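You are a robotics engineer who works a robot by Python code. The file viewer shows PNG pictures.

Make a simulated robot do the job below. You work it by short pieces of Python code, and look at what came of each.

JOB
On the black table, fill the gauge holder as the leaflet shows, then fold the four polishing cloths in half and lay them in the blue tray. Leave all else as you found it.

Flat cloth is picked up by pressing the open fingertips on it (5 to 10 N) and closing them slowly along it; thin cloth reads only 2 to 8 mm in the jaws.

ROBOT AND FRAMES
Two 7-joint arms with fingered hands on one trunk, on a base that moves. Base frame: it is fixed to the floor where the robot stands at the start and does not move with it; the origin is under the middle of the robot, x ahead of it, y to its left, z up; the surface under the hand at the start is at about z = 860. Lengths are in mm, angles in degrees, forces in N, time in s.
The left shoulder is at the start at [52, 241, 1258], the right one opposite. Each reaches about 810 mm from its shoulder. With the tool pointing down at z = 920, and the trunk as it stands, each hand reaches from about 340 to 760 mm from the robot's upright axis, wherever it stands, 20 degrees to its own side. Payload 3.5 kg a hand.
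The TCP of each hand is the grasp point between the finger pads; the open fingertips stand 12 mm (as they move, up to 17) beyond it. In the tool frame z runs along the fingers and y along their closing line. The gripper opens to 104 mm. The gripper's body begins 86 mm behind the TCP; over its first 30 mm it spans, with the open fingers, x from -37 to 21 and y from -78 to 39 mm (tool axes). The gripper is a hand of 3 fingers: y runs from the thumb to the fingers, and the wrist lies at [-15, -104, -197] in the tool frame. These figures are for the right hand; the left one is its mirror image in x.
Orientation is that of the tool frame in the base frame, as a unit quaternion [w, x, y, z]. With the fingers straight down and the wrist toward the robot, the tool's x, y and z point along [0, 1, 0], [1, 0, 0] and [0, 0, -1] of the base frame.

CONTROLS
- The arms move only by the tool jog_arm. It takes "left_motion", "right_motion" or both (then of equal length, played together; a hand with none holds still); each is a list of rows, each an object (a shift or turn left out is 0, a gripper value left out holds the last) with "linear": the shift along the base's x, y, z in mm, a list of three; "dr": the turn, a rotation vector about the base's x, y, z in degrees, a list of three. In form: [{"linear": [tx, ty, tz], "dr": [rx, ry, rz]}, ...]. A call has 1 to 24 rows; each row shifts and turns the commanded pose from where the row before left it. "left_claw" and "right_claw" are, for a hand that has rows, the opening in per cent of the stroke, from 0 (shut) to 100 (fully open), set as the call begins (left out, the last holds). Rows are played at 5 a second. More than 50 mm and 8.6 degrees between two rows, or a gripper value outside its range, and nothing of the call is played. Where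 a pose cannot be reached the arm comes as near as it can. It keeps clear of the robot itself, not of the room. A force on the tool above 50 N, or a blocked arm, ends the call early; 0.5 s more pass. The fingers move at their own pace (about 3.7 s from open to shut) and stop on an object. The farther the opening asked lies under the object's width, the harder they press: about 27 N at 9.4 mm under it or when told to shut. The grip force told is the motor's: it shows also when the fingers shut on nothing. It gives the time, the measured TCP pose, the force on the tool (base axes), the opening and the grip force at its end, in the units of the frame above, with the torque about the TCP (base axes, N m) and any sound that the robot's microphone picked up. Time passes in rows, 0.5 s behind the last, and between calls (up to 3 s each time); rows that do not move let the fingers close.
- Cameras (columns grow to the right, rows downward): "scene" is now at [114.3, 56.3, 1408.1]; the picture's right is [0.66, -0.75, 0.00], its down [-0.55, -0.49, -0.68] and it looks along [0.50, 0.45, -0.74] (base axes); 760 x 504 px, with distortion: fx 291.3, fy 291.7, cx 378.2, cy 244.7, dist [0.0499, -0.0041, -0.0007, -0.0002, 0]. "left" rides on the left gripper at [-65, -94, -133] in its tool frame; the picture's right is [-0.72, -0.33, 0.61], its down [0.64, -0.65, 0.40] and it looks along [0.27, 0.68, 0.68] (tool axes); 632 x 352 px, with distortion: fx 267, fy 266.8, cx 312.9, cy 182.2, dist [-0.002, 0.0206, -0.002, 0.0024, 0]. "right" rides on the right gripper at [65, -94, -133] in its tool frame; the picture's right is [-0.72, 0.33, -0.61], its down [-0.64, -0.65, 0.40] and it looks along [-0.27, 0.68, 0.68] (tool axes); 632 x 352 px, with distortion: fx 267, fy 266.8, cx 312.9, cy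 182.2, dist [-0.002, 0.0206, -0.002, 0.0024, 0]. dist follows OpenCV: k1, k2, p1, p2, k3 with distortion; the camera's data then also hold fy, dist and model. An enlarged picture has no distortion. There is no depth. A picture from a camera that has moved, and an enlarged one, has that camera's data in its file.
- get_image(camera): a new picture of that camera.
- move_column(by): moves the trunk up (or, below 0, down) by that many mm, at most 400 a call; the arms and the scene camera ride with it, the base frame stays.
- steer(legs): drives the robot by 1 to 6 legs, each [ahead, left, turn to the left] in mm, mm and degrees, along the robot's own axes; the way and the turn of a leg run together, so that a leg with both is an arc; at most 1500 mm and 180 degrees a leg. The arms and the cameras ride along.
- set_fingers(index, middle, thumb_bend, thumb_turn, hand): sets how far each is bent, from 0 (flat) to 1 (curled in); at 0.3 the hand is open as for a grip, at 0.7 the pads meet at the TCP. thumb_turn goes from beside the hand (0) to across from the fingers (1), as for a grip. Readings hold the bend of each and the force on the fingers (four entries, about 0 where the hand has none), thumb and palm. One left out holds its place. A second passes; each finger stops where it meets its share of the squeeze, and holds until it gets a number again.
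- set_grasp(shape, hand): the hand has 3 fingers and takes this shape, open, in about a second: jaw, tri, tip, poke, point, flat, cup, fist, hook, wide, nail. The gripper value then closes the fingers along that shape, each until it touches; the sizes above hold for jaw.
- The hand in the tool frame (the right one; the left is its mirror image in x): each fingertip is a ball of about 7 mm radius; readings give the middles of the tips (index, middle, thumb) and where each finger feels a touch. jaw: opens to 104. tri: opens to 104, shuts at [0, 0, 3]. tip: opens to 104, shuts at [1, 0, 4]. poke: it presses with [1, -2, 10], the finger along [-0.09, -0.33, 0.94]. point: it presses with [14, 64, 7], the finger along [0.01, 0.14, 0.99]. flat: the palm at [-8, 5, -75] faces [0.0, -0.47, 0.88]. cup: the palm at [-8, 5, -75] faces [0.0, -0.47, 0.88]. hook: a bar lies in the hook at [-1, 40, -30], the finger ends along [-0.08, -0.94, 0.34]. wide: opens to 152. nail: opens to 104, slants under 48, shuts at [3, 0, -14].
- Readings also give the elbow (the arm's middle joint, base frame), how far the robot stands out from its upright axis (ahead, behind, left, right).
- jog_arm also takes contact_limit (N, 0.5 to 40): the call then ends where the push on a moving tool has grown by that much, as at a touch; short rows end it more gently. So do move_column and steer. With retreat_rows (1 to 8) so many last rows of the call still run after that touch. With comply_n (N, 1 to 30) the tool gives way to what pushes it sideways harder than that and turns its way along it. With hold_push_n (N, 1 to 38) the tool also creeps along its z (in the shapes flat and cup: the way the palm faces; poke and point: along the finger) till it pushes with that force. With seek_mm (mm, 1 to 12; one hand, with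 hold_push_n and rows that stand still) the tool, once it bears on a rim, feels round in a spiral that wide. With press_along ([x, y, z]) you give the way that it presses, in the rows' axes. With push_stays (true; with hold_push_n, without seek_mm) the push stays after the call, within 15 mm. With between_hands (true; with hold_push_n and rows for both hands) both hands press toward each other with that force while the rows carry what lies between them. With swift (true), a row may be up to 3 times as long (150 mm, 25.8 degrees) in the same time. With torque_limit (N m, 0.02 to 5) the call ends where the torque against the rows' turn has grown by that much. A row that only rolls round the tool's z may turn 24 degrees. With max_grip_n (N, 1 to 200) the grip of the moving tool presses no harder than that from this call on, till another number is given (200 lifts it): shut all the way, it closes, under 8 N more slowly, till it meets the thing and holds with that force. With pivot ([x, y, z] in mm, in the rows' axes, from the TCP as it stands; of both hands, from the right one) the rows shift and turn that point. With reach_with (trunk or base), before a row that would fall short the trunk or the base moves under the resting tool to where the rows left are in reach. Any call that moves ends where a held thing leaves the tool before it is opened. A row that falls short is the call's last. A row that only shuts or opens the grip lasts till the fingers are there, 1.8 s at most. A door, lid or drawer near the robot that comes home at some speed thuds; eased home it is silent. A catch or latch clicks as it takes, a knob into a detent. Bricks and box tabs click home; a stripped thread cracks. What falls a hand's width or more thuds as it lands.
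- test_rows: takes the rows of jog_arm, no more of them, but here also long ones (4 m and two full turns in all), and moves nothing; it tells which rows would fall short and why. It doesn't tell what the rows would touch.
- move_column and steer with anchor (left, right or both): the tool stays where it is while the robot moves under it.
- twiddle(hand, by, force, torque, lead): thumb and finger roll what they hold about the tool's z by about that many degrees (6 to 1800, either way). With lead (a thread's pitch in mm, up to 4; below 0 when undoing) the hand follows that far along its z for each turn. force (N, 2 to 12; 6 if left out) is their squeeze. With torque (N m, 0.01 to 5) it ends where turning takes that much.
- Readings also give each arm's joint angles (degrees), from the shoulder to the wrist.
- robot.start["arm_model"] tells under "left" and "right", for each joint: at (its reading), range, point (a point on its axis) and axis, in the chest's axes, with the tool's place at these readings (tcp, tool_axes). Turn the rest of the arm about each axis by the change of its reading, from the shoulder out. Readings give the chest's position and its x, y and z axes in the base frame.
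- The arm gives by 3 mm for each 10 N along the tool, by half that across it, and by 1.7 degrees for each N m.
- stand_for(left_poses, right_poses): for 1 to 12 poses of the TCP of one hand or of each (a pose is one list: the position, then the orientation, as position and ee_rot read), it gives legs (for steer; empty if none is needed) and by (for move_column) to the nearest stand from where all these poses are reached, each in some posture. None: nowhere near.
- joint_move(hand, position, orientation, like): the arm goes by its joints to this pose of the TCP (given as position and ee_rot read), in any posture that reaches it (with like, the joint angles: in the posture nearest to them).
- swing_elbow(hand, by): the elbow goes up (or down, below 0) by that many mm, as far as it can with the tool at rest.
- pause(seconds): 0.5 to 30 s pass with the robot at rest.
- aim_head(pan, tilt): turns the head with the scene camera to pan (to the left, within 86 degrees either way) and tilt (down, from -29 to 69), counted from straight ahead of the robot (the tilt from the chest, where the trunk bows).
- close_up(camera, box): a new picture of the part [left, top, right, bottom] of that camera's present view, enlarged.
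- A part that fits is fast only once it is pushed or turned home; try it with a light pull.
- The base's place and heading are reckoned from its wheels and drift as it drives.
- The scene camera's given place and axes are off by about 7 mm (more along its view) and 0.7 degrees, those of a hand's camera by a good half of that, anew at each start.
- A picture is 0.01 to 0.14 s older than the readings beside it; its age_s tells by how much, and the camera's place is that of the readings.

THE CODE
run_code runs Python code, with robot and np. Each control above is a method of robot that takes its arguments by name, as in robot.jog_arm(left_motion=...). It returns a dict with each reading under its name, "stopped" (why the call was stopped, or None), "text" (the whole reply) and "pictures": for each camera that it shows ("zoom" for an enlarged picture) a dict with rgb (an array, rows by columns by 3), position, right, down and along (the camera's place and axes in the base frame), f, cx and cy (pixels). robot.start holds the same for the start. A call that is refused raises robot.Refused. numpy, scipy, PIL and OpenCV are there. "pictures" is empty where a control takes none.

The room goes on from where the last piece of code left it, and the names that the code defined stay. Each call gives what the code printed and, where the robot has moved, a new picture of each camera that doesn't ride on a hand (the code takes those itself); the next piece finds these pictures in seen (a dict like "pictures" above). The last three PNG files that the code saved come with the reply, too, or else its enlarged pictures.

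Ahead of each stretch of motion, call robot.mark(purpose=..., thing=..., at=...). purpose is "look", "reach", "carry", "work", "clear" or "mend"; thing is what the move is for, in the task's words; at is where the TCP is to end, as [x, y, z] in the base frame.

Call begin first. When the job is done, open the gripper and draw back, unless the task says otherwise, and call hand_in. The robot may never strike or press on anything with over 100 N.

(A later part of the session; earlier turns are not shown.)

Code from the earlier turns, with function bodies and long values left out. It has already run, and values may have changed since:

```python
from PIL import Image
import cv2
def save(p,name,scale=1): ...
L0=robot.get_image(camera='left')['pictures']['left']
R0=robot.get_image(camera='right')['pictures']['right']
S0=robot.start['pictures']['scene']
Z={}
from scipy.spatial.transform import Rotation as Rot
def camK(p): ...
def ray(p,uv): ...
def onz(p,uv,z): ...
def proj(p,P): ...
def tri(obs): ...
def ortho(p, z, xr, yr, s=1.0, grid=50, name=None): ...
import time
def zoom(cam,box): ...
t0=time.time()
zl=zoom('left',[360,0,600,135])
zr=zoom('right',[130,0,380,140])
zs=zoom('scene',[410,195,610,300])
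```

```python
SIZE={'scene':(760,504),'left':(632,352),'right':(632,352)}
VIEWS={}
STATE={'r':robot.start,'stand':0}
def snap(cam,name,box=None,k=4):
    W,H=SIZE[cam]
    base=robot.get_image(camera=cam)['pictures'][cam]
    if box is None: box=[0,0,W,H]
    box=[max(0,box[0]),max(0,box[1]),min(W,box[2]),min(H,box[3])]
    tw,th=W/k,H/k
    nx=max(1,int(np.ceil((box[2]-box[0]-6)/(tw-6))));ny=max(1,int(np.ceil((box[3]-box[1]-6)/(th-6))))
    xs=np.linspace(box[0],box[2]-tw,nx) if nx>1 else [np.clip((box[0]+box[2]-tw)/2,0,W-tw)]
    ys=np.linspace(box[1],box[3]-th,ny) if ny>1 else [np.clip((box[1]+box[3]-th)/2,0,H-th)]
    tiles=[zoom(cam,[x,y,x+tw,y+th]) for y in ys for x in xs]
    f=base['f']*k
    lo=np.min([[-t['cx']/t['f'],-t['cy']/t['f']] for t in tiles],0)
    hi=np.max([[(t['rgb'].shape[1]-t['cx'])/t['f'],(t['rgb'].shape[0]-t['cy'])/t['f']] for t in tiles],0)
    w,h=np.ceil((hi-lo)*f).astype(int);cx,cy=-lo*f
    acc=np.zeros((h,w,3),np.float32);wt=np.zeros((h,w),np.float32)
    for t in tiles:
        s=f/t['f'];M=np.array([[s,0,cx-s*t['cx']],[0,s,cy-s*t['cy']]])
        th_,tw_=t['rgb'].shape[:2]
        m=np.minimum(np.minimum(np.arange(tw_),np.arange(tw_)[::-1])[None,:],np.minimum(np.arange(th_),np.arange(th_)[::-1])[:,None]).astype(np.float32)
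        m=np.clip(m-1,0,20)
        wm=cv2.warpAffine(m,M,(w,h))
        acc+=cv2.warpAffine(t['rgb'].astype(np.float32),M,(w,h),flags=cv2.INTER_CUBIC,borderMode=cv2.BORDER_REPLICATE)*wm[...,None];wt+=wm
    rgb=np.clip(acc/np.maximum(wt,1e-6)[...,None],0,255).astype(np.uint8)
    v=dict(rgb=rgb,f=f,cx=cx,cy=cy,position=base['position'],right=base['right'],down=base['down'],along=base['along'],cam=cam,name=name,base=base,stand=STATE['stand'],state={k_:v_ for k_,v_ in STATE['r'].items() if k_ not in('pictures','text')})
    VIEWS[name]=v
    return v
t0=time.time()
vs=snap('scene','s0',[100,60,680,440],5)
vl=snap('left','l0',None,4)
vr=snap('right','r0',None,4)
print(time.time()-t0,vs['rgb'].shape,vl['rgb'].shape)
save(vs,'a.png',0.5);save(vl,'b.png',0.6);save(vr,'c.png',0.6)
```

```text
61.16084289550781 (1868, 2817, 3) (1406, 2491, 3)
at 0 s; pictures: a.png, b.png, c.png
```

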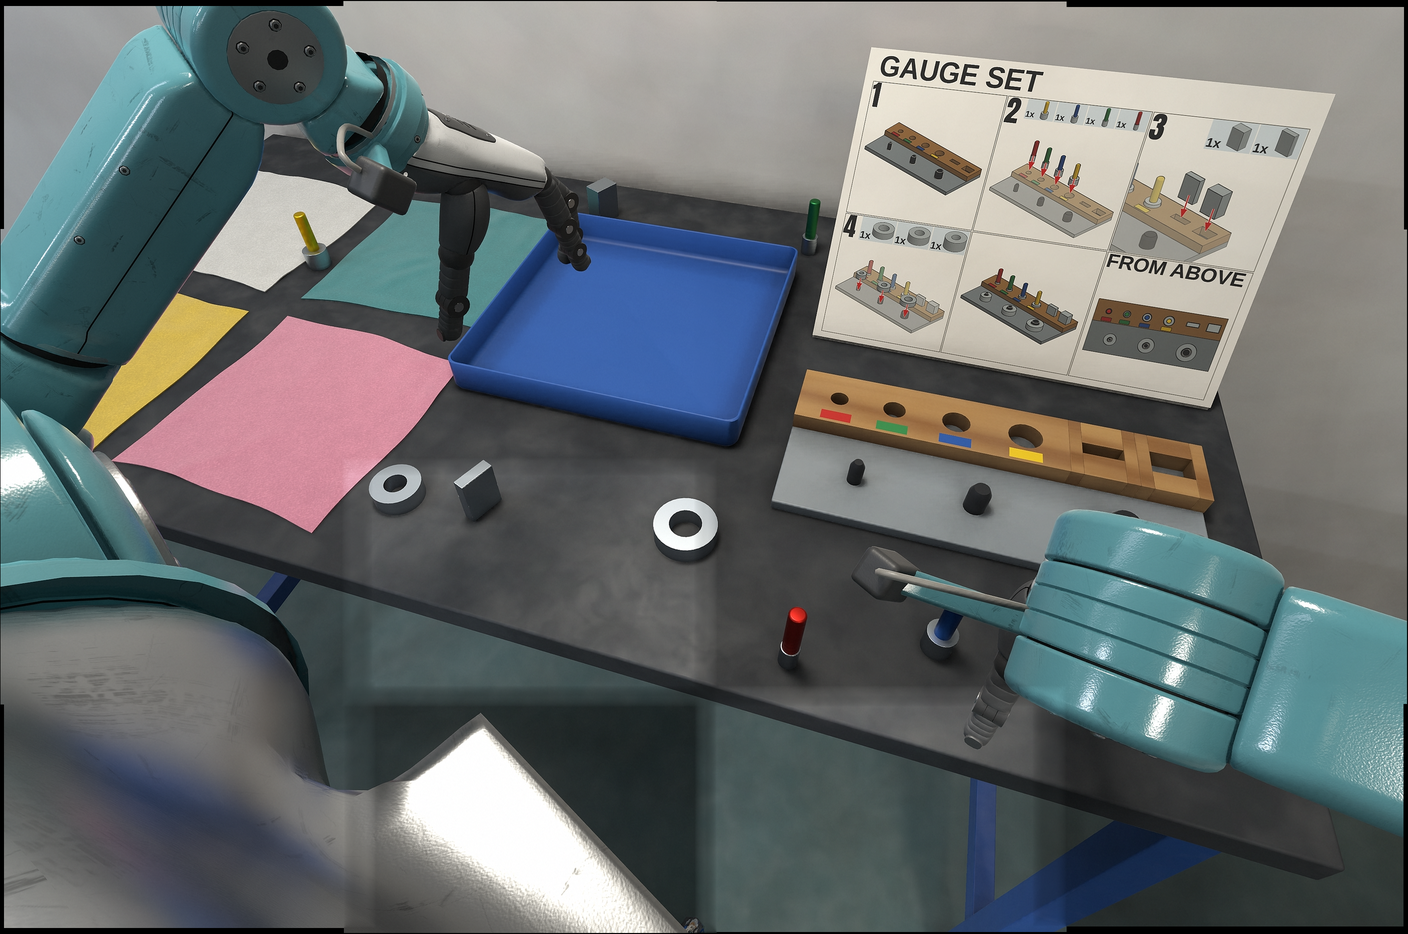

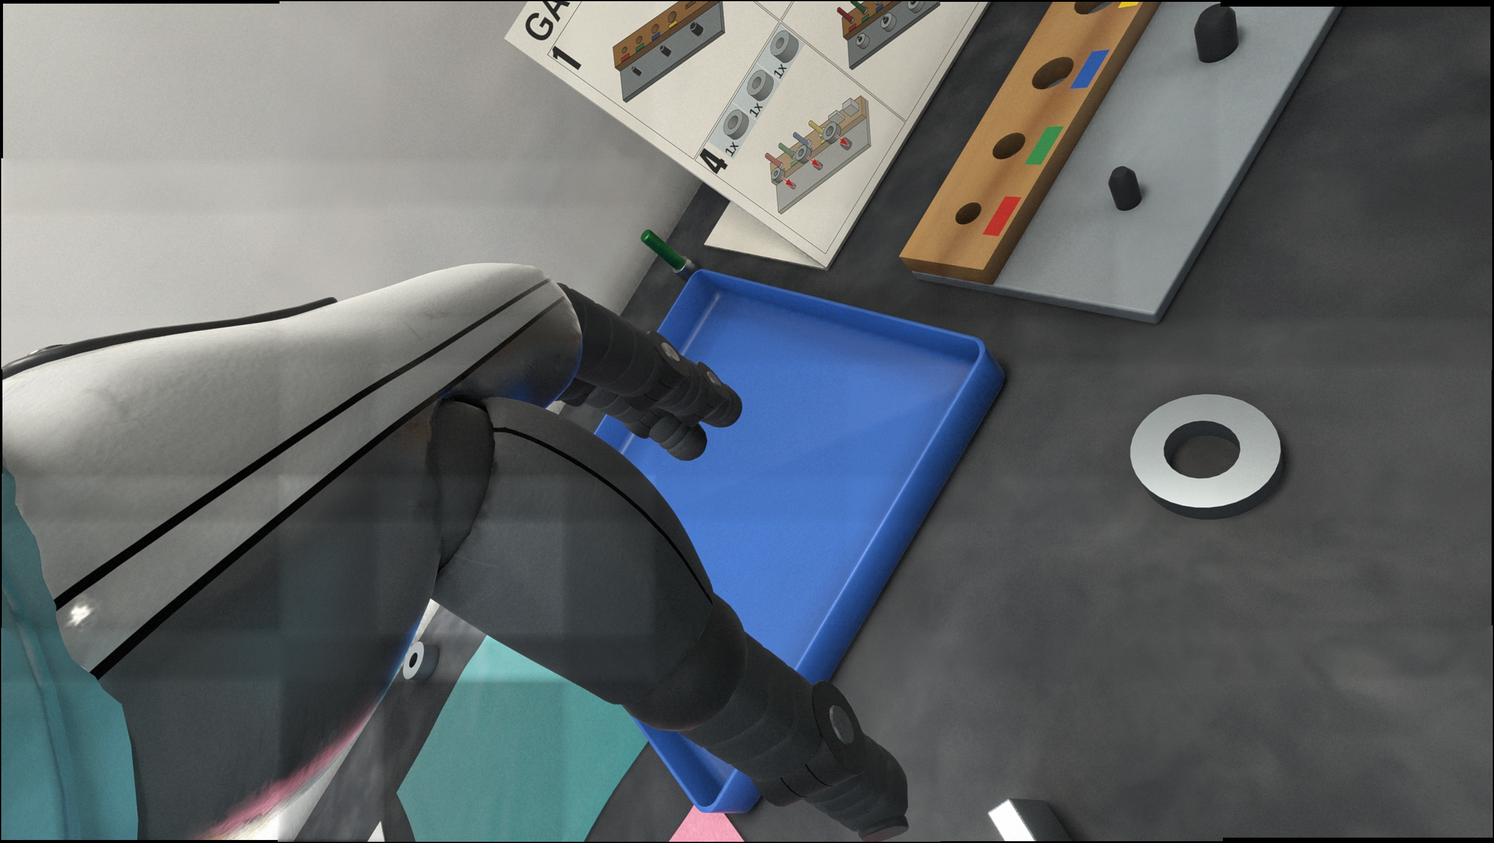

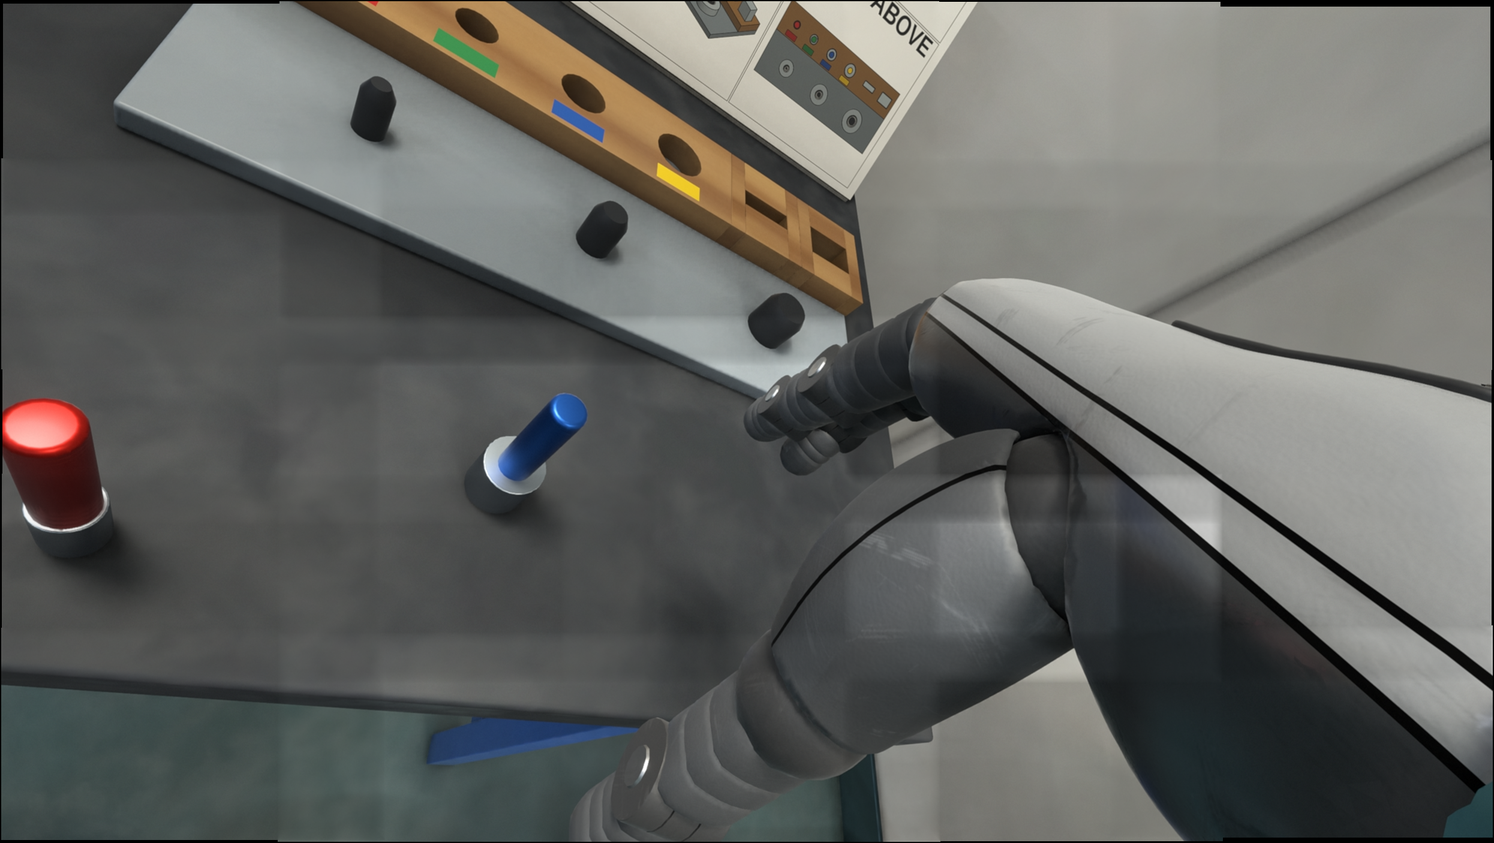

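```python
from scipy.optimize import least_squares
from scipy.ndimage import map_coordinates, gaussian_filter
CAL={c:np.zeros(6) for c in SIZE}   # shift (mm) and turn (deg) in camera axes
STAND={0:np.zeros(3)}               # odometry -> world : dx,dy,dyaw about the robot place
STANDXY={0:np.zeros(2)}
OBS={}   # (view,landmark)->(uv,sigma px)
LM={}
ZGROUP={} # landmark -> group name with common z
ZPRIOR={}
def stand_T(s,par=None):
    p=STAND[s] if par is None else par
    a=np.radians(p[2]);R=np.array([[np.cos(a),-np.sin(a),0],[np.sin(a),np.cos(a),0],[0,0,1]])
    o=np.r_[STANDXY[s],0.]
    return R,o+np.r_[p[:2],0]-R@o
def cv_(v,cal=None,st=None):
    "calibrated view in world frame"
    if isinstance(v,str): v=VIEWS[v]
    if 'R0' not in v:
        _,_,v['R0'],v['c0']=camK(v)
    cal=CAL[v['cam']] if cal is None else cal
    R=v['R0'];c=v['c0']+cal[:3]@R
    R=Rot.from_rotvec(np.radians(cal[3:])).as_matrix().T@R
    Rs,ts=stand_T(v['stand'],st)
    R=R@Rs.T;c=Rs@c+ts
    return dict(rgb=v['rgb'],f=v['f'],cx=v['cx'],cy=v['cy'],position=c,right=R[0],down=R[1],along=R[2],name=v['name'])
def addobs(view,lm,uv,sig=1.0): OBS[(view,lm)]=(np.array(uv,float),sig)
EXTRA=[]
def BA(verbose=True):
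    names=sorted({l for _,l in OBS})
    for l in names:
        if l not in LM:
            ob=[(cv_(v),OBS[(v,k)][0]) for v,k in OBS if k==l]
            LM[l]=tri(ob)[0] if len(ob)>1 else onz(ob[0][0],ob[0][1],ZPRIOR.get(ZGROUP.get(l),(880,))[0])
    stands=[s for s in STAND if s!=0]
    groups=sorted({ZGROUP[l] for l in names if l in ZGROUP})
    cams=list(SIZE)
    x0=np.concatenate([CAL[c] for c in cams]+[STAND[s] for s in stands]+[LM[l] for l in names]+[[np.mean([LM[l][2] for l in names if ZGROUP.get(l)==g]) for g in groups]])
    views=sorted({v for v,_ in OBS})
    vo={v:[(names.index(l),OBS[(w,l)]) for w,l in OBS if w==v] for v in views}
    va={v:(np.array([i for i,_ in vo[v]]),np.array([o[0] for _,o in vo[v]]),np.array([o[1] for _,o in vo[v]])) for v in views}
    def unpack(x):
        cal={c:x[6*i:6*i+6] for i,c in enumerate(cams)};o=18
        st={0:np.zeros(3)}
        for s in stands: st[s]=x[o:o+3];o+=3
        P=x[o:o+3*len(names)].reshape(-1,3);o+=3*len(names)
        return cal,st,P,dict(zip(groups,x[o:]))
    def res(x,split=False):
        cal,st,P,gz=unpack(x);out=[];per={}
        for v in views:
            V=VIEWS[v];c=cv_(V,cal[V['cam']],st[V['stand']]);idx,uv,sg=va[v]
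            Q=(P[idx]-c['position'])@np.array([c['right'],c['down'],c['along']]).T
            e=(Q[:,:2]/Q[:,2:]*V['f']+[V['cx'],V['cy']]-uv);per[v]=e
            out.append((e/sg[:,None]).ravel())
        if split: return per
        out.append(cal['scene']/[4,4,6,.45,.45,.45])
        for c in('left','right'): out.append(cal[c]/[2.3,2.3,3.3,.25,.25,.25])
        for s in stands: out.append(st[s]/[40,40,3])
        out.append([(P[i,2]-gz[ZGROUP[l]])/0.1 for i,l in enumerate(names) if l in ZGROUP])
        out.append([(gz[g]-ZPRIOR[g][0])/ZPRIOR[g][1] for g in groups if g in ZPRIOR])
        D=dict(zip(names,P))
        for f in EXTRA: out.append(np.atleast_1d(f(cal,st,D,gz)))
        return np.concatenate(out)
    r=least_squares(res,x0,loss='soft_l1',f_scale=2.0,x_scale='jac')
    cal,st,P,gz=unpack(r.x)
    CAL.update({c:cal[c].copy() for c in cams});STAND.update({s:st[s].copy() for s in stands});LM.update({l:P[i].copy() for i,l in enumerate(names)})
    global GZ,BACOV
    GZ=gz
    C=np.linalg.pinv(r.jac.T@r.jac);sd=np.sqrt(np.diag(C));BACOV=unpack(sd)+(names,)
    if verbose:
        for c in cams: print(c,np.round(CAL[c],2).tolist(),'+-',np.round(BACOV[0][c],2).tolist())
        for s in stands: print('stand',s,np.round(STAND[s],2).tolist())
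        print({g:round(float(z),1) for g,z in gz.items()})
        per=res(r.x,True)
        for v in views:
            e=np.linalg.norm(per[v],axis=1);j=e.argmax();print(v,len(e),'rms px %.2f max %.2f %s'%(np.sqrt((e**2).mean()),e[j],names[va[v][0][j]]))
man={'s0':(0.5,dict(hR=(839.5,398.5),hG=(894,409.5),hB=(956,422),hY=(1025,436),lR=(836,415.5),lG=(891.5,427.5),lB=(955,441),lY=(1026,455),ringL=(685.5,523),topR=(797.5,614),topG=(814,202),fBL=(813.5,333),fBR=(1211,406),fTL=(871,47),wBL=(807,370),wBR=(1203,446),wFR=(1214,500),wFL=(794,413))),
'l0':(0.6,dict(hR=(968,213),hG=(1009,146),hB=(1052.5,73),lR=(1001.5,216),lG=(1044,145),lB=(1090,69),ringL=(1204,450),topG=(648,236),fBL=(826,266),fTL=(504,39),wBL=(900,256),wFL=(984,269))),
'r0':(0.6,dict(hG=(476.5,25.5),hB=(583.5,93),hY=(679.5,154),lG=(466,53),lB=(578,121),lY=(678.5,181.5),topR=(44,424),fBR=(848,197),wBR=(853,235),wFR=(863,302)))}
for v,(s,d) in man.items():
    for l,uv in d.items(): addobs(v,l,np.array(uv)/s,4 if l.startswith('top') else 2)
for l in 'hR hG hB hY lR lG lB lY wBL wBR wFR wFL'.split(): ZGROUP[l]='wood'
BA()
for l in LM: print(l,LM[l],BACOV[2][BACOV[4].index(l)])
```

```text
scene [-3.92, 0.5, 3.84, -0.54, -0.9, -0.31] +- [3.62, 3.05, 4.34, 0.26, 0.33, 0.23]
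left [0.47, 1.05, -1.21, -0.06, -0.1, 0.05] +- [2.12, 2.07, 2.59, 0.22, 0.22, 0.21]
right [2.16, -0.75, 2.18, -0.1, 0.14, 0.24] +- [2.21, 1.97, 2.89, 0.22, 0.22, 0.23]
{'wood': 898.2}
l0 12 rms px 0.83 max 1.50 topG
r0 10 rms px 0.71 max 1.28 wFR
s0 18 rms px 0.94 max 1.67 ringL
fBL [701.1 392.3 876.8] [7.5 3.2 5.9]
fBR [884.8  20.2 871.1] [11.9  4.2  6.6]
fTL [ 832.4  454.8 1129.8] [9.1 3.9 3.1]
hB [657.8 197.2 898.2] [5.8 2.3 4.5]
hG [632.7 250.7 898.2] [5.4 2.3 4.5]
hR [610.6 299.8 898.2] [5.2 2.3 4.5]
hY [684.9 139.6 898.2] [6.2 2.6 4.5]
lB [634.7 186.2 898.2] [5.5 2.3 4.5]
lG [609.9 240.  898.2] [5.1 2.2 4.5]
lR [587.9 289.  898.2] [4.9 2.3 4.5]
lY [662.4 128.5 898.2] [5.9 2.6 4.5]
ringL [398.7 317.4 884.8] [3.  2.2 4.8]
topG [833.8 496.1 944.4] [13.2  5.8  7.3]
topR [361.2 175.8 942.8] [3.3 3.  7.4]
wBL [624.2 349.1 898.2] [5.4 2.6 4.5]
wBR [783.4  11.2 898.2] [7.7 3.9 4.5]
wFL [562.9 320.6 898.2] [4.6 2.4 4.5]
wFR [721.5 -17.2 898.2] [6.8 4.1 4.5]
at 0 s; pictures: none, as the robot has not moved
```

```python
def qR(q): return Rot.from_quat([q[1],q[2],q[3],q[0]]).as_matrix()
def Rq(R):
    q=Rot.from_matrix(R).as_quat();return [float(q[3]),float(q[0]),float(q[1]),float(q[2])]
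def tips(st,h):
    return np.array(st[h+'_position'])+np.array(st[h+'_fingertips'])@qR(st[h+'_ee_rot']).T
def crop(v,uv,half,s=2,draw=None):
    if isinstance(v,str): v=cv_(v)
    x0,y0=uv[0]-half,uv[1]-half
    M=np.array([[s,0,-s*x0],[0,s,-s*y0]],float)
    im=cv2.warpAffine(v['rgb'],M,(int(2*half*s),int(2*half*s)),flags=cv2.INTER_CUBIC)
    return im,M
def gam(im,g=0.6): return (255*(im/255.)**g).astype(np.uint8)
def ball_pts(v,P,r):
    d=P-v['position'];d/=np.linalg.norm(d);a=np.cross(d,[0,0,1.]);a/=np.linalg.norm(a);b=np.cross(d,a)
    t=np.linspace(0,2*np.pi,40)
    return P+r*(np.outer(np.cos(t),a)+np.outer(np.sin(t),b))
def dpoly(im,M,v,P,col=(255,0,0),dots=True):
    uv=proj(v,np.array(P).reshape(-1,3))@M[:,:2].T+M[:,2]
    if dots:
        for q in uv: cv2.circle(im,(int(round(q[0]*16)),int(round(q[1]*16))),16,col,-1,cv2.LINE_AA,4)
    else: cv2.polylines(im,[np.round(uv*16).astype(np.int32)],False,col,1,cv2.LINE_AA,4)
ims=[]
for vn,h,half in(('s0','left',60),('l0','left',120),('r0','right',120)):
    v=cv_(vn);T=tips(robot.start,h);row=[]
    for P in (T[:2].mean(0),T[2]):
        im,M=crop(v,proj(v,P),half,240/half);im=gam(im)
        for t in T: dpoly(im,M,v,ball_pts(v,t,7))
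        row.append(im)
    ims.append(np.vstack(row))
Image.fromarray(np.hstack(ims)).save('a.png')
```

```text
at 0 s; pictures: a.png
```

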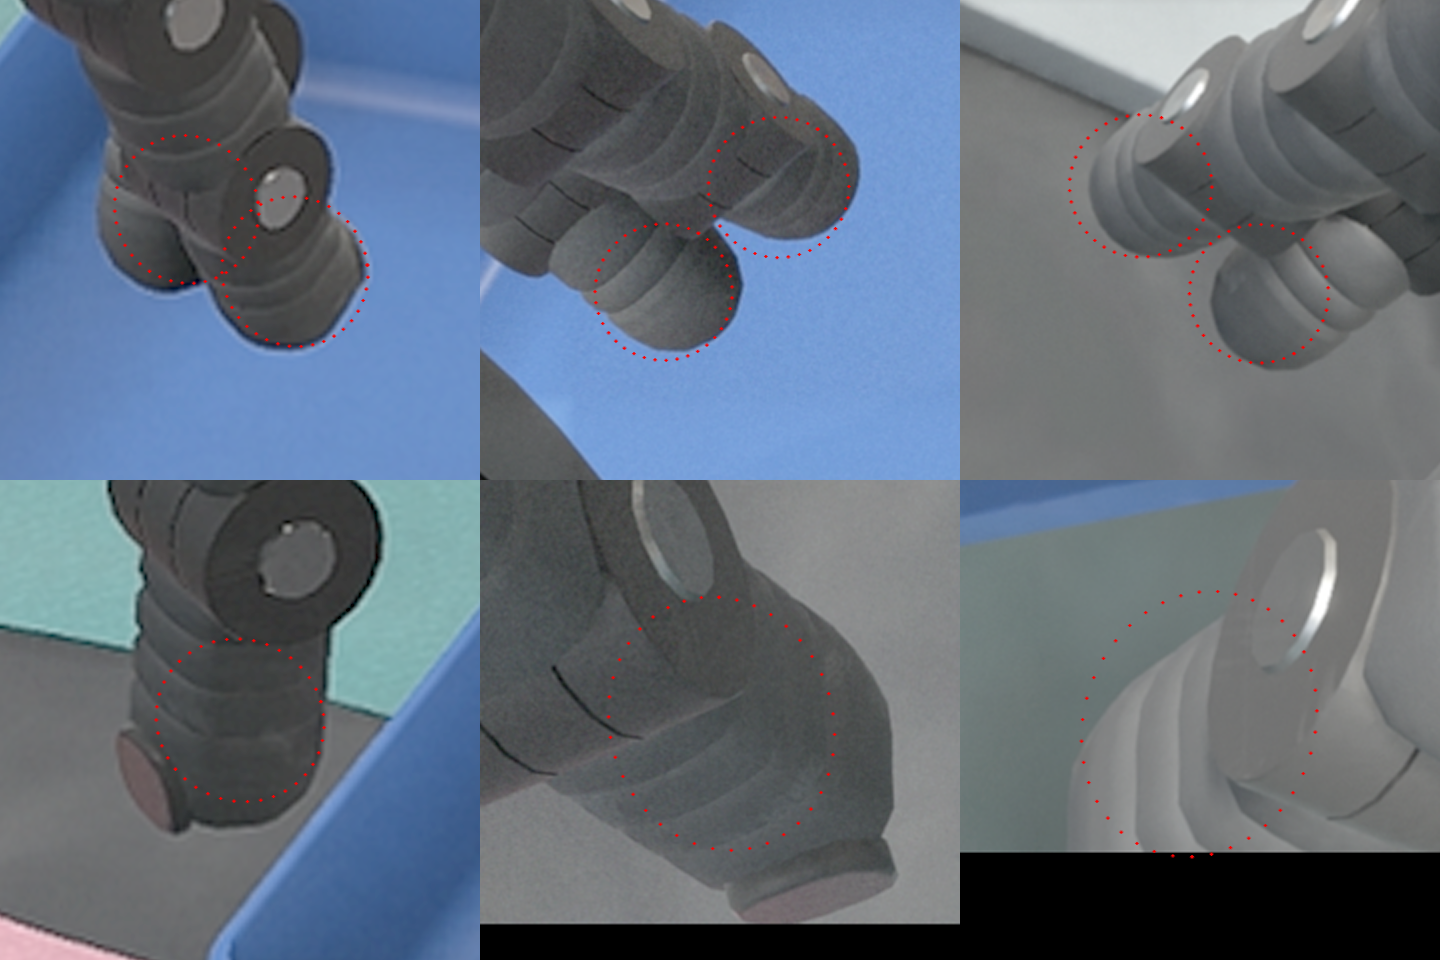

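```python
ANG=np.degrees(np.arctan2(*( (LM['wBL']-LM['wBR'])[[1,0]])))-90
print('holder heading',ANG)
S=cv_('s0')
e=onz(S,np.array([[170,528],[1340,862]])*2.,863);print(e,np.degrees(np.arctan2(*(e[0]-e[1])[[1,0]]))-90)
TA=24.0
U=np.array([np.cos(np.radians(TA)),np.sin(np.radians(TA)),0]);V=np.array([-U[1],U[0],0]);EZ=np.array([0,0,1.])
def uvz(P): P=np.array(P,float);return np.stack([P@U,P@V,P[...,2]],-1)
def xyz(u,v,z): return u*U+v*V+z*EZ
print('edge',uvz(e))
pts=dict(red=(789,660),blue=(938,647),green=(809,250),yellow=(318,262),thin=(482,508),thick=(604,212),rL=(686,536),rM=(398,496),trFL=(462,388),trFR=(735,446),pink1=(313,531),pink2=(113,462),pink3=(287,316),pink4=(450,360),teal1=(302,298),yel=(248,311),white=(266,291),backedge=(700,194),back2=(275,136))
for k,q in pts.items(): P=onz(S,np.array(q)*2.,863);print(k,P,uvz(P))
P=onz(cv_('l0'),np.array([413,660])/.6,880);print('rS',P,uvz(P))
for l in LM: print(l,uvz(LM[l]))
def toolR(yaw,pitch=0,roll=0):
    "yaw: heading of tool y; pitch>0: fingers point forward; roll about heading"
    R0=np.array([[0,1,0],[1,0,0],[0,0,-1.]]).T
    return Rot.from_euler('ZYX',[yaw,-pitch,roll],degrees=True).as_matrix()@R0
def pose(P,R): return [float(x) for x in P]+Rq(R)
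for h,P,yaw,pit in(('left',[834,496,925],24,0),('left',[834,496,925],24,15),('left',[834,496,925],24,30),('left',[610,300,945],24,0),('left',[361,176,925],24,0),('left',[450,95,925],24,0),('right',[610,300,945],24,0),('right',[657,197,945],24,0),('left',[685,140,945],0,0)):
    r=robot.stand_for(**{h+'_poses':[pose(P,toolR(yaw,pit))]})
    print(h,P,yaw,pit,r['text'])
print(r.keys())
```

```text
holder heading 25.223818570981976
[[  88.6  677.   863. ]
 [ 495.3 -178.3  863. ]] 25.433470739289433
edge [[ 356.3  582.4  863. ]
 [ 380.  -364.3  863. ]]
red [366.4 176.7 863. ] [406.6  12.4 863. ]
blue [455.9  94.7 863. ] [455.  -98.9 863. ]
green [856.3 507.  863. ] [988.5 114.9 863. ]
yellow [403.4 972.3 863. ] [764.  724.2 863. ]
thin [296.3 481.6 863. ] [466.6 319.5 863. ]
thick [741.8 781.5 863. ] [995.5 412.3 863. ]
rL [400.9 318.  863. ] [495.6 127.4 863. ]
rM [251.3 552.9 863. ] [454.5 402.9 863. ]
trFL [383.6 631.1 863. ] [607.1 420.6 863. ]
trFR [516.4 355.4 863. ] [616.3 114.6 863. ]
pink1 [175.7 575.5 863. ] [394.6 454.3 863. ]
pink2 [ 84.6 802.3 863. ] [403.6 698.6 863. ]
pink3 [318.6 894.4 863. ] [654.8 687.5 863. ]
pink4 [402.6 679.5 863. ] [644.1 457.  863. ]
teal1 [349.2 914.6 863. ] [691.  693.5 863. ]
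yel [291.5 939.5 863. ] [648.4 739.7 863. ]
white [326.2 962.3 863. ] [689.4 746.4 863. ]
backedge [870.8 712.6 863. ] [1085.4  296.8  863. ]
back2 [ 545.8 1365.   863. ] [1053.8 1025.   863. ]
rS [690.8 977.5 880. ] [1028.6  612.   880. ]
fBL [800.   73.2 876.8]
fBR [ 816.5 -341.4  871.1]
fTL [ 945.5   76.9 1129.8]
hB [681.2 -87.4 898.2]
hG [679.9 -28.3 898.2]
hR [679.7  25.5 898.2]
hY [ 682.4 -151.   898.2]
lB [655.6 -88.  898.2]
lG [654.8 -28.9 898.2]
lR [654.6  24.9 898.2]
lY [ 657.4 -152.1  898.2]
ringL [493.3 127.8 884.8]
topG [963.5 114.1 944.4]
topR [401.5  13.7 942.8]
wBL [712.2  65.  898.2]
wBR [ 720.2 -308.4  898.2]
wFL [644.6  64.  898.2]
wFR [ 652.2 -309.2  898.2]
left [834, 496, 925] 24 0 legs: [[225.0, 75.0, 0.0], [0.0, 0.0, -15.0]]
by: 0.0
left [834, 496, 925] 24 15 legs: [[225.0, 75.0, 0.0]]
by: 0.0
left [834, 496, 925] 24 30 legs: [[150.0, 75.0, 0.0]]
by: -100.0
left [610, 300, 945] 24 0 legs: []
by: -100.0
left [361, 176, 925] 24 0 legs: []
by: 0.0
left [450, 95, 925] 24 0 legs: [[0.0, -75.0, 0.0]]
by: 0.0
right [610, 300, 945] 24 0 legs: [[150.0, 150.0, 0.0]]
by: -100.0
right [657, 197, 945] 24 0 legs: [[150.0, 150.0, 0.0]]
by: 0.0
left [685, 140, 945] 0 0 legs: [[75.0, 0.0, 0.0]]
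by: -100.0
dict_keys(['stopped', 'text', 'legs', 'by', 'pictures'])
at 0 s; pictures: scene
```

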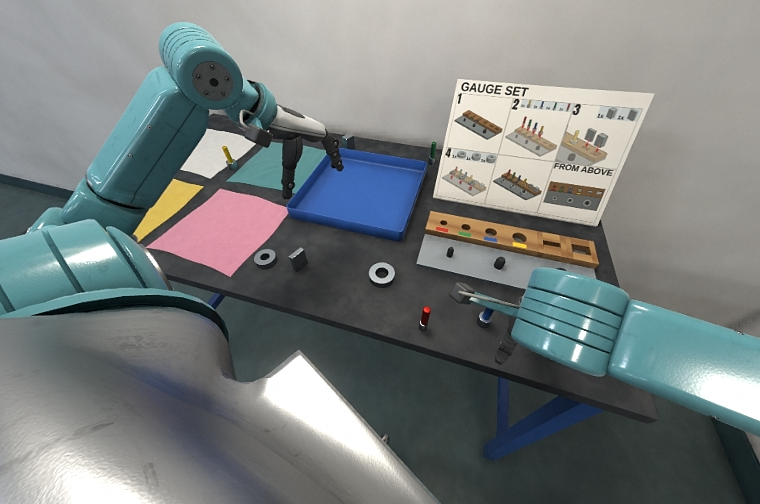

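```python
TA=25.3
U=np.array([np.cos(np.radians(TA)),np.sin(np.radians(TA)),0]);V=np.array([-U[1],U[0],0])
def cur(h): 
    r=STATE['r'];return np.array(r[h+'_position'],float),qR(r[h+'_ee_rot'])
def row(P0,R0,P1,R1):
    return {'linear':[float(x) for x in np.array(P1)-P0],'dr':[float(x) for x in np.degrees(Rot.from_matrix(R1@R0.T).as_rotvec())]}
P0,R0=cur('left')
for pit in (0,25):
  for x in (700,750,800,850,900,950):
    r=robot.test_rows(left_motion=[row(P0,R0,[x,260,925],toolR(0,pit))])
    print(pit,x,r['text'])
print(r)
```

```text
0 700 every row is in reach
left fingertips at the last pose, as now bent (base frame): [[758.0, 254.0, 922.0], [759.0, 271.0, 921.0], [641.0, 260.0, 923.0]]
0 750 left hand would fall short: row 1 (row 1: the arm is stretched; short by 31.0 mm and 0.0 degrees; the last pose is in reach with the trunk moved by -200.0 mm; with reach_with the robot looks for a place from which the rows are in reach)
left fingertips at the last pose, as now bent (base frame): [[808.0, 254.0, 922.0], [809.0, 271.0, 921.0], [691.0, 260.0, 923.0]]
0 800 left hand would fall short: row 1 (row 1: the arm is stretched; short by 86.0 mm and 0.0 degrees; the last pose is in reach with the trunk moved by -200.0 mm; with reach_with the robot looks for a place from which the rows are in reach)
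left fingertips at the last pose, as now bent (base frame): [[858.0, 254.0, 922.0], [859.0, 271.0, 921.0], [741.0, 260.0, 923.0]]
0 850 left hand would fall short: row 1 (row 1: the arm is stretched; short by 140.0 mm and 0.0 degrees; no clear posture reaches the last pose from here; it does with the base 100.0 mm ahead and 0.0 to the left and the trunk moved by -300.0; with reach_with the robot looks for a place from which the rows are in reach)
left fingertips at the last pose, as now bent (base frame): [[908.0, 254.0, 922.0], [909.0, 271.0, 921.0], [791.0, 260.0, 923.0]]
0 900 left hand would fall short: row 1 (row 1: the arm is stretched; short by 193.0 mm and 0.0 degrees; no clear posture reaches the last pose from here; it does with the base 200.0 mm ahead and 0.0 to the left and the trunk moved by -150.0; with reach_with the robot looks for a place from which the rows are in reach)
left fingertips at the last pose, as now bent (base frame): [[958.0, 254.0, 922.0], [959.0, 271.0, 921.0], [841.0, 260.0, 923.0]]
0 950 left hand would fall short: row 1 (row 1: the arm is stretched; short by 246.0 mm and 0.0 degrees; no clear posture reaches the last pose from here; it does with the base 200.0 mm ahead and 0.0 to the left and the trunk moved by -300.0; with reach_with the robot looks for a place from which the rows are in reach)
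left fingertips at the last pose, as now bent (base frame): [[1008.0, 254.0, 922.0], [1009.0, 271.0, 921.0], [891.0, 260.0, 923.0]]
25 700 every row is in reach
left fingertips at the last pose, as now bent (base frame): [[754.0, 254.0, 947.0], [755.0, 271.0, 946.0], [647.0, 260.0, 898.0]]
25 750 every row is in reach
left fingertips at the last pose, as now bent (base frame): [[804.0, 254.0, 947.0], [805.0, 271.0, 946.0], [697.0, 260.0, 898.0]]
25 800 left hand would fall short: row 1 (row 1: the arm is stretched; short by 26.0 mm and 1.0 degrees; the last pose is in reach with the trunk moved by -150.0 mm; with reach_with the robot looks for a place from which the rows are in reach)
left fingertips at the last pose, as now bent (base frame): [[854.0, 254.0, 947.0], [855.0, 271.0, 946.0], [747.0, 260.0, 898.0]]
25 850 left hand would fall short: row 1 (row 1: the arm is stretched; short by 83.0 mm and 3.0 degrees; the last pose is in reach with the trunk moved by -250.0 mm; with reach_with the robot looks for a place from which the rows are in reach)
left fingertips at the last pose, as now bent (base frame): [[904.0, 254.0, 947.0], [905.0, 271.0, 946.0], [797.0, 260.0, 898.0]]
25 900 left hand would fall short: row 1 (row 1: the arm is stretched; short by 139.0 mm and 6.0 degrees; the last pose is in reach with the trunk moved by -300.0 mm; with reach_with the robot looks for a place from which the rows are in reach)
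left fingertips at the last pose, as now bent (base frame): [[954.0, 254.0, 947.0], [955.0, 271.0, 946.0], [847.0, 260.0, 898.0]]
25 950 left hand would fall short: row 1 (row 1: the arm is stretched; short by 194.0 mm and 8.0 degrees; no clear posture reaches the last pose from here; it does with the base 100.0 mm ahead and 0.0 to the left and the trunk moved by -300.0; with reach_with the robot looks for a place from which the rows are in reach)
left fingertips at the last pose, as now bent (base frame): [[1004.0, 254.0, 947.0], [1005.0, 271.0, 946.0], [897.0, 260.0, 898.0]]
{'stopped': None, 'text': 'left hand would fall short: row 1 (row 1: the arm is stretched; short by 194.0 mm and 8.0 degrees; no clear posture reaches the last pose from here; it does with the base 100.0 mm ahead and 0.0 to the left and the trunk moved by -300.0; with reach_with the robot looks for a place from which the rows are in reach)\nleft fingertips at the last pose, as now bent (base frame): [[1004.0, 254.0, 947.0], [1005.0, 271.0, 946.0], [897.0, 260.0, 898.0]]', 'left hand would fall short': 'row 1 (row 1: the arm is stretched; short by 194.0 mm and 8.0 degrees; no clear posture reaches the last pose from here; it does with the base 100.0 mm ahead and 0.0 to the left and the trunk moved by -300.0; with reach_with the robot looks for a place from which the rows are in reach)', 'left fingertips at the last pose, as now bent (base frame)': [[1004.0, 254.0, 947.0], [1005.0, 271.0, 946.0], [897.0, 260.0, 898.0]], 'pictures': {}}
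at 0 s; pictures: scene
```

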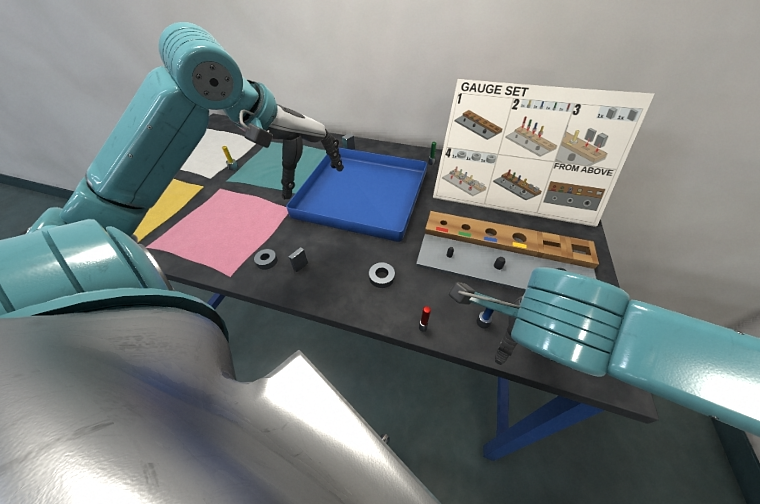

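```python
a=zoom('scene',[440,350,680,504]);b=zoom('scene',[160,260,300,350]);c=zoom('right',[120,250,420,352])
Image.fromarray(gam(a['rgb'])).save('a.png');Image.fromarray(gam(b['rgb'])).save('b.png');Image.fromarray(gam(c['rgb'])).save('c.png')
for uv in ((487,458),(485,448),(500,380),(555,397),(600,408),(212,307),(220,296)):
    print(uv,[uvz(onz(S0,uv,z)) for z in (0,100,400,800)])
print(tri([(S0,(487,458)),(R0_:=VIEWS['r0']['base'],(183,318))]))
```

```text
(487, 458) [array([ 412. , -352.2,    0. ]), array([ 391.8, -327. ,  100. ]), array([ 331.2, -251.5,  400. ]), array([ 250.3, -150.9,  800. ])]
(485, 448) [array([ 441.8, -344.1,    0. ]), array([ 419.5, -319.5,  100. ]), array([ 352.5, -245.7,  400. ]), array([ 263.2, -147.4,  800. ])]
(500, 380) [array([ 720.1, -401.3,    0. ]), array([ 678. , -372.7,  100. ]), array([ 551.7, -286.7,  400. ]), array([ 383.3, -172.2,  800. ])]
(555, 397) [array([ 718.2, -626.8,    0. ]), array([ 676.2, -582.1,  100. ]), array([ 550.4, -448.2,  400. ]), array([ 382.5, -269.5,  800. ])]
(600, 408) [array([ 729.4, -798.8,    0. ]), array([ 686.7, -741.9,  100. ]), array([ 558.4, -571.3,  400. ]), array([ 387.4, -343.8,  800. ])]
(212, 307) [array([ 674.2, 1097. ,    0. ]), array([ 635.3, 1019.3,  100. ]), array([518.9, 786. , 400. ]), array([363.5, 474.9, 800. ])]
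(220, 296) [array([ 744.9, 1100.3,    0. ]), array([ 701.1, 1022.3,  100. ]), array([569.5, 788.3, 400. ]), array([394.1, 476.4, 800. ])]
(array([ 488.8, -116.6,   92.8]), [14.1, 14.1])
at 0 s; pictures: a.png, b.png, c.png
```

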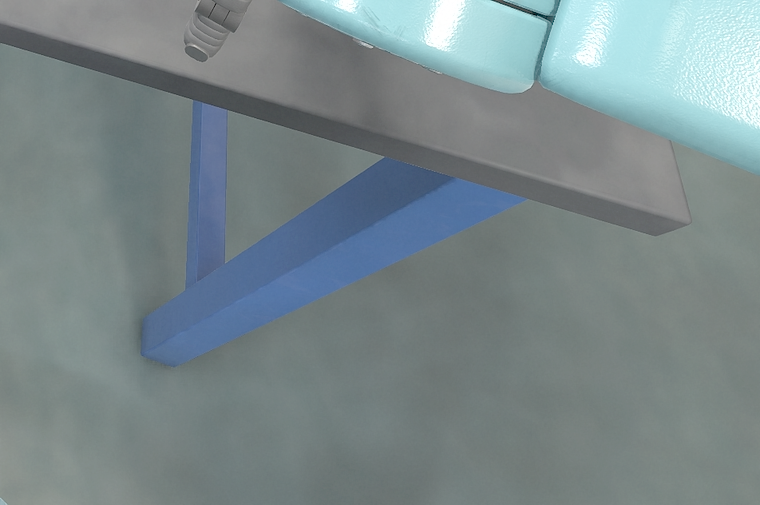

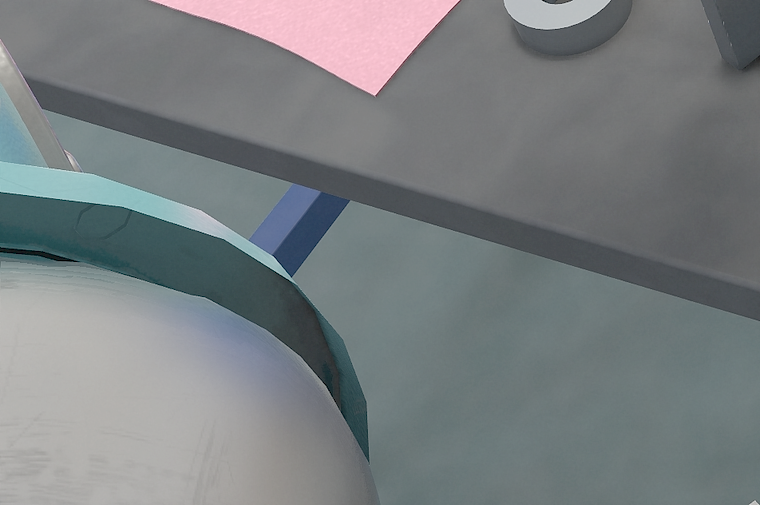

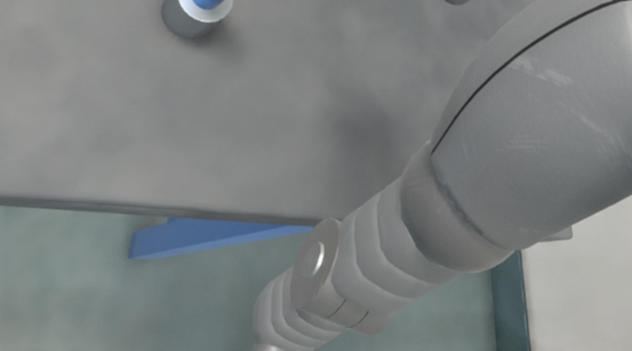

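```python
def rows_through(h,wps):
    P,R=cur(h);out=[]
    for P1,R1 in wps:
        out.append(row(P,R,P1,R1));P,R=np.array(P1,float),R1
    return out
import re
for z in (850,750,950):
  for yaw in (-90,-120):
    R=toolR(yaw,10)
    xs=list(range(340,-1,-20))
    wps=[([400,250,z+60],toolR(yaw/2,10)),([380,30,z],R)]+[([x,30,z],R) for x in xs]
    r=robot.test_rows(left_motion=rows_through('left',wps))
    print(z,yaw,r['text'].split('\n')[0][:900])
    print()
print({i+3:x for i,x in enumerate(xs)})
```

```text
850 -90 left hand would fall short: row 15, 16, 17, 18, 19, 20 (row 15: the arm would meet the robot's body; short by 13.0 mm and 0.0 degrees; no clear posture reaches the last pose from here; it does with the base -71.0 mm ahead and -71.0 to the left; with reach_with the robot looks for a place from which the rows are in reach)

850 -120 left hand would fall short: row 16, 17, 18, 19, 20 (row 16: the arm would meet the robot's body; short by 13.0 mm and 0.0 degrees; no clear posture reaches the last pose from here; it does with the base -100.0 mm ahead and 0.0 to the left; with reach_with the robot looks for a place from which the rows are in reach)

750 -90 left hand would fall short: row 15, 16, 17, 18, 19, 20 (row 15: the arm would meet the robot's body; short by 14.0 mm and 0.0 degrees; no clear posture reaches the last pose from here; it does with the base 71.0 mm ahead and -71.0 to the left and the trunk moved by -150.0; with reach_with the robot looks for a place from which the rows are in reach)

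750 -120 left hand would fall short: row 14, 15, 16, 17, 18, 19, 20 (row 14: the arm would meet the robot's body; short by 23.0 mm and 0.0 degrees; no clear posture reaches the last pose from here; it does with the base 200.0 mm ahead and 0.0 to the left; with reach_with the robot looks for a place from which the rows are in reach)

950 -90 left hand would fall short: row 5, 6, 7, 8, 9, 10, 11, 12, 13, 14, 15, 16, 17, 18, 19, 20 (row 5: the arm would meet the other arm; short by 17.0 mm and 0.0 degrees; the last pose is in reach with the trunk moved by -350.0 mm; with reach_with the robot looks for a place from which the rows are in reach)

950 -120 left hand would fall short: row 7, 8, 9, 10, 11, 12, 13, 14, 15, 16, 17, 18, 19, 20 (row 7: the arm would meet the other arm; short by 17.0 mm and 0.0 degrees; no clear posture reaches the last pose from here; it does with the base -100.0 mm ahead and 0.0 to the left and the trunk moved by 150.0; with reach_with the robot looks for a place from which the rows are in reach)

{3: 340, 4: 320, 5: 300, 6: 280, 7: 260, 8: 240, 9: 220, 10: 200, 11: 180, 12: 160, 13: 140, 14: 120, 15: 100, 16: 80, 17: 60, 18: 40, 19: 20, 20: 0}
at 0 s; pictures: scene
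```

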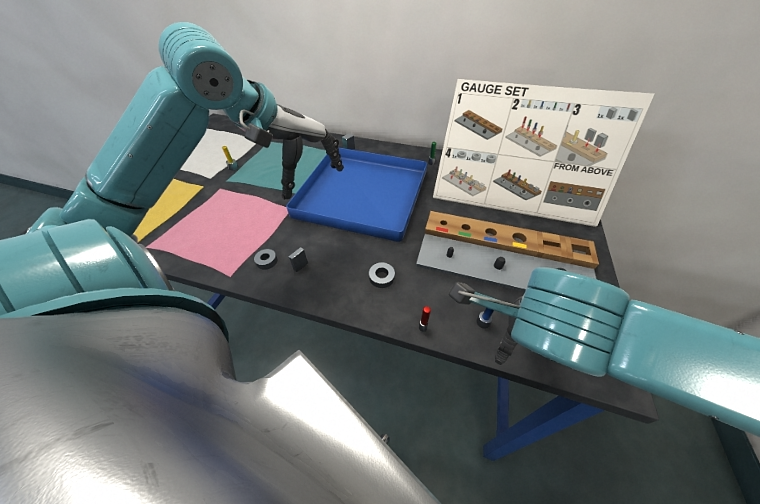

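```python
def unit(a): a=np.array(a,float);return a/np.linalg.norm(a)
def basis(n):
    a=np.cross(n,V);a/=np.linalg.norm(a);return a,np.cross(n,a)
def m_circle(c,r,n=EZ,view=None,part='all',N=48,span=80):
    a,b=basis(n)
    if part=='all': t=np.linspace(0,2*np.pi,N,endpoint=False)
    else:
        d=view['position']-c;t0=np.arctan2(d@b,d@a)+(np.pi if part=='far' else 0)
        t=t0+np.radians(np.linspace(-span,span,N//2))
    return c+r*(np.outer(np.cos(t),a)+np.outer(np.sin(t),b)),np.outer(-np.sin(t),a)+np.outer(np.cos(t),b)
def m_sides(c,r,n,h0,h1,view,N=16):
    d=view['position']-c;d=d-n*(d@n);D=np.linalg.norm(d);d/=D;e=np.cross(n,d)
    co=r/D;si=np.sqrt(1-co*co);hs=np.linspace(h0,h1,N)
    P=np.vstack([c+r*(co*d+s*si*e)+np.outer(hs,n) for s in(1,-1)])
    return P,np.tile(n,(len(P),1))
def m_line(A,B,N=12,m=0.1):
    t=np.linspace(m,1-m,N);A=np.array(A,float);B=np.array(B,float)
    return A+np.outer(t,B-A),np.tile(unit(B-A),(N,1))
def cat(*ms): return np.vstack([m[0] for m in ms]),np.vstack([m[1] for m in ms])
def m_rect(c,du,dv,yaw=0,N=12):
    Rz=Rot.from_euler('z',yaw,degrees=True).as_matrix();a=Rz@U*du/2;b=Rz@V*dv/2
    C=[c+a+b,c+a-b,c-a-b,c-a+b]
    return cat(*[m_line(C[i],C[(i+1)%4],N) for i in range(4)])
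def pj(v,P):
    Q=(P-v['position'])@np.array([v['right'],v['down'],v['along']]).T
    return Q[...,:2]/Q[...,2:]*v['f']+[v['cx'],v['cy']]
def find_edges(v,P,T,rng):
    q=pj(v,P);t=pj(v,P+0.1*T)-q;t/=np.linalg.norm(t,axis=1)[:,None]+1e-12;n=np.c_[-t[:,1],t[:,0]]
    s=np.arange(-rng-4,rng+4.01,0.5);o=np.array([-2,-1,0,1,2.])
    X=q[:,None,None,:]+s[None,:,None,None]*n[:,None,None,:]+o[None,None,:,None]*t[:,None,None,:]
    im=cv2.remap(v['rgb'],X[...,0].reshape(len(q),-1).astype(np.float32),X[...,1].reshape(len(q),-1).astype(np.float32),cv2.INTER_LINEAR).astype(float).reshape(len(q),len(s),5,3).mean(2)
    from scipy.ndimage import gaussian_filter1d
    g=np.linalg.norm(gaussian_filter1d(im,2.0,axis=1,order=1),axis=2)*2
    w=np.exp(-0.5*(s/(rng*0.9))**2)*(np.abs(s)<=rng)
    pk=(g>=np.roll(g,1,1))&(g>=np.roll(g,-1,1))
    j=np.clip((np.sqrt(g)*w*pk).argmax(1),1,len(s)-2);i=np.arange(len(q))
    d=0.5*(g[i,j-1]-g[i,j+1])/(g[i,j-1]-2*g[i,j]+g[i,j+1]-1e-9)
    H,W=v['rgb'].shape[:2]
    ok=(g[i,j]>1.2)&(np.abs(s[j])<=rng)&(q[:,0]>rng+8)&(q[:,0]<W-rng-8)&(q[:,1]>rng+8)&(q[:,1]<H-rng-8)&(im.sum(2).min(1)>0)
    return q+n*(s[j]+0.5*np.clip(d,-1,1))[:,None],n,ok
def edgefit(views,fn,x0,sig,rngs=(10,6,4,3),mask=None):
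    x=np.array(x0,float);x0=x.copy();sig=np.array(sig,float)
    for rng in rngs:
        E=[]
        for v in views:
            P,T=fn(x,v);q,n,ok=find_edges(v,P,T,rng)
            if mask is not None: ok&=mask(v,P)
            E.append((q,n,ok))
        def res(x):
            return np.concatenate([(((pj(v,fn(x,v)[0])-q)*n).sum(1))[ok] for v,(q,n,ok) in zip(views,E)]+[(x-x0)/sig])
        r=least_squares(res,x,loss='cauchy',f_scale=max(0.7,rng/4));x=r.x
    e=res(x)[:-len(x)];tot=sum(len(k[2]) for k in E)
    return x,(np.abs(e)<1.0).sum()/tot,E
def showfit(v,fn,x,half=None,size=300,g=0.7,extra=None):
    P,T=fn(x,v);q=pj(v,P);c=(q.min(0)+q.max(0))/2
    if half is None: half=np.ptp(q,axis=0).max()*0.65+8
    im,M=crop(v,c,half,size/2/half);im=cv2.resize(gam(im,g),(size,size))
    dpoly(im,M,v,P,(255,0,255))
    if extra is not None: dpoly(im,M,v,extra,(0,255,255))
    return im
def sheet(ims,name,cols=5):
    h=max(i.shape[0] for i in ims);w=max(i.shape[1] for i in ims);rows=-(-len(ims)//cols)
    o=np.zeros((rows*h,min(cols,len(ims))*w,3),np.uint8)
    for k,i in enumerate(ims): o[k//cols*h:k//cols*h+i.shape[0],k%cols*w:k%cols*w+i.shape[1]]=i
    Image.fromarray(o).save(name)
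ims=[]
zw=GZ['wood']
for vn in ('s0','l0','r0'):
    v=cv_(vn)
    for l,r0 in zip('RGBY',(8.5,10.5,13,16)):
        if (vn,'h'+l) not in OBS: continue
        fn=lambda x,v:m_circle(np.r_[x[:2],zw],x[2])
        x,inl,E=edgefit([v],fn,np.r_[LM['h'+l][:2],r0],[5,5,3]);print(vn,'h'+l,x,np.round(2*x[2],2),round(inl,2))
        addobs(vn,'h'+l,pj(v,np.r_[x[:2],zw]),0.5);ims.append(showfit(v,fn,x))
        fn=lambda x,v:m_rect(np.r_[x[:2],zw],x[2],x[3])
        x,inl,E=edgefit([v],fn,np.r_[LM['l'+l][:2],12,30],[5,5,3,3]);print(vn,'l'+l,x,round(inl,2))
        addobs(vn,'l'+l,pj(v,np.r_[x[:2],zw]),0.5);ims.append(showfit(v,fn,x))
sheet(ims,'a.png')
im=ortho(cv_('s0'),zw,(520,820),(-60,380),3,50,'b.png')
```

```text
s0 hR [610.2 299.3   8.8] 17.54 1.0
s0 lR [585.9 287.9  15.1  29.5] 1.0
s0 hG [633.2 250.4  10.7] 21.47 1.0
s0 lG [608.8 239.   15.1  29.4] 1.0
s0 hB [658.2 197.1  13.2] 26.39 1.0
s0 lB [635.4 186.3  11.7  29.5] 1.0
s0 hY [685.3 139.3  15.6] 31.26 1.0
s0 lY [662.6 128.4  11.8  29.5] 1.0
l0 hR [610.5 299.8   8.7] 17.41 1.0
l0 lR [587.7 289.   11.6  29.3] 1.0
l0 hG [633.1 250.7  10.7] 21.32 1.0
l0 lG [610.3 239.9  11.5  29.3] 1.0
l0 hB [657.7 197.1  13.1] 26.22 1.0
l0 lB [635.  186.3  11.7  29.4] 1.0
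r0 hG [632.9 250.4  10.7] 21.39 1.0
r0 lG [610.2 239.8  11.5  29.4] 1.0
r0 hB [658.  196.9  13.1] 26.28 1.0
r0 lB [635.2 186.2  11.7  29.5] 1.0
r0 hY [685.1 138.9  15.6] 31.13 1.0
r0 lY [662.4 128.1  12.1  29.7] 1.0
at 0 s; pictures: a.png, b.png
```

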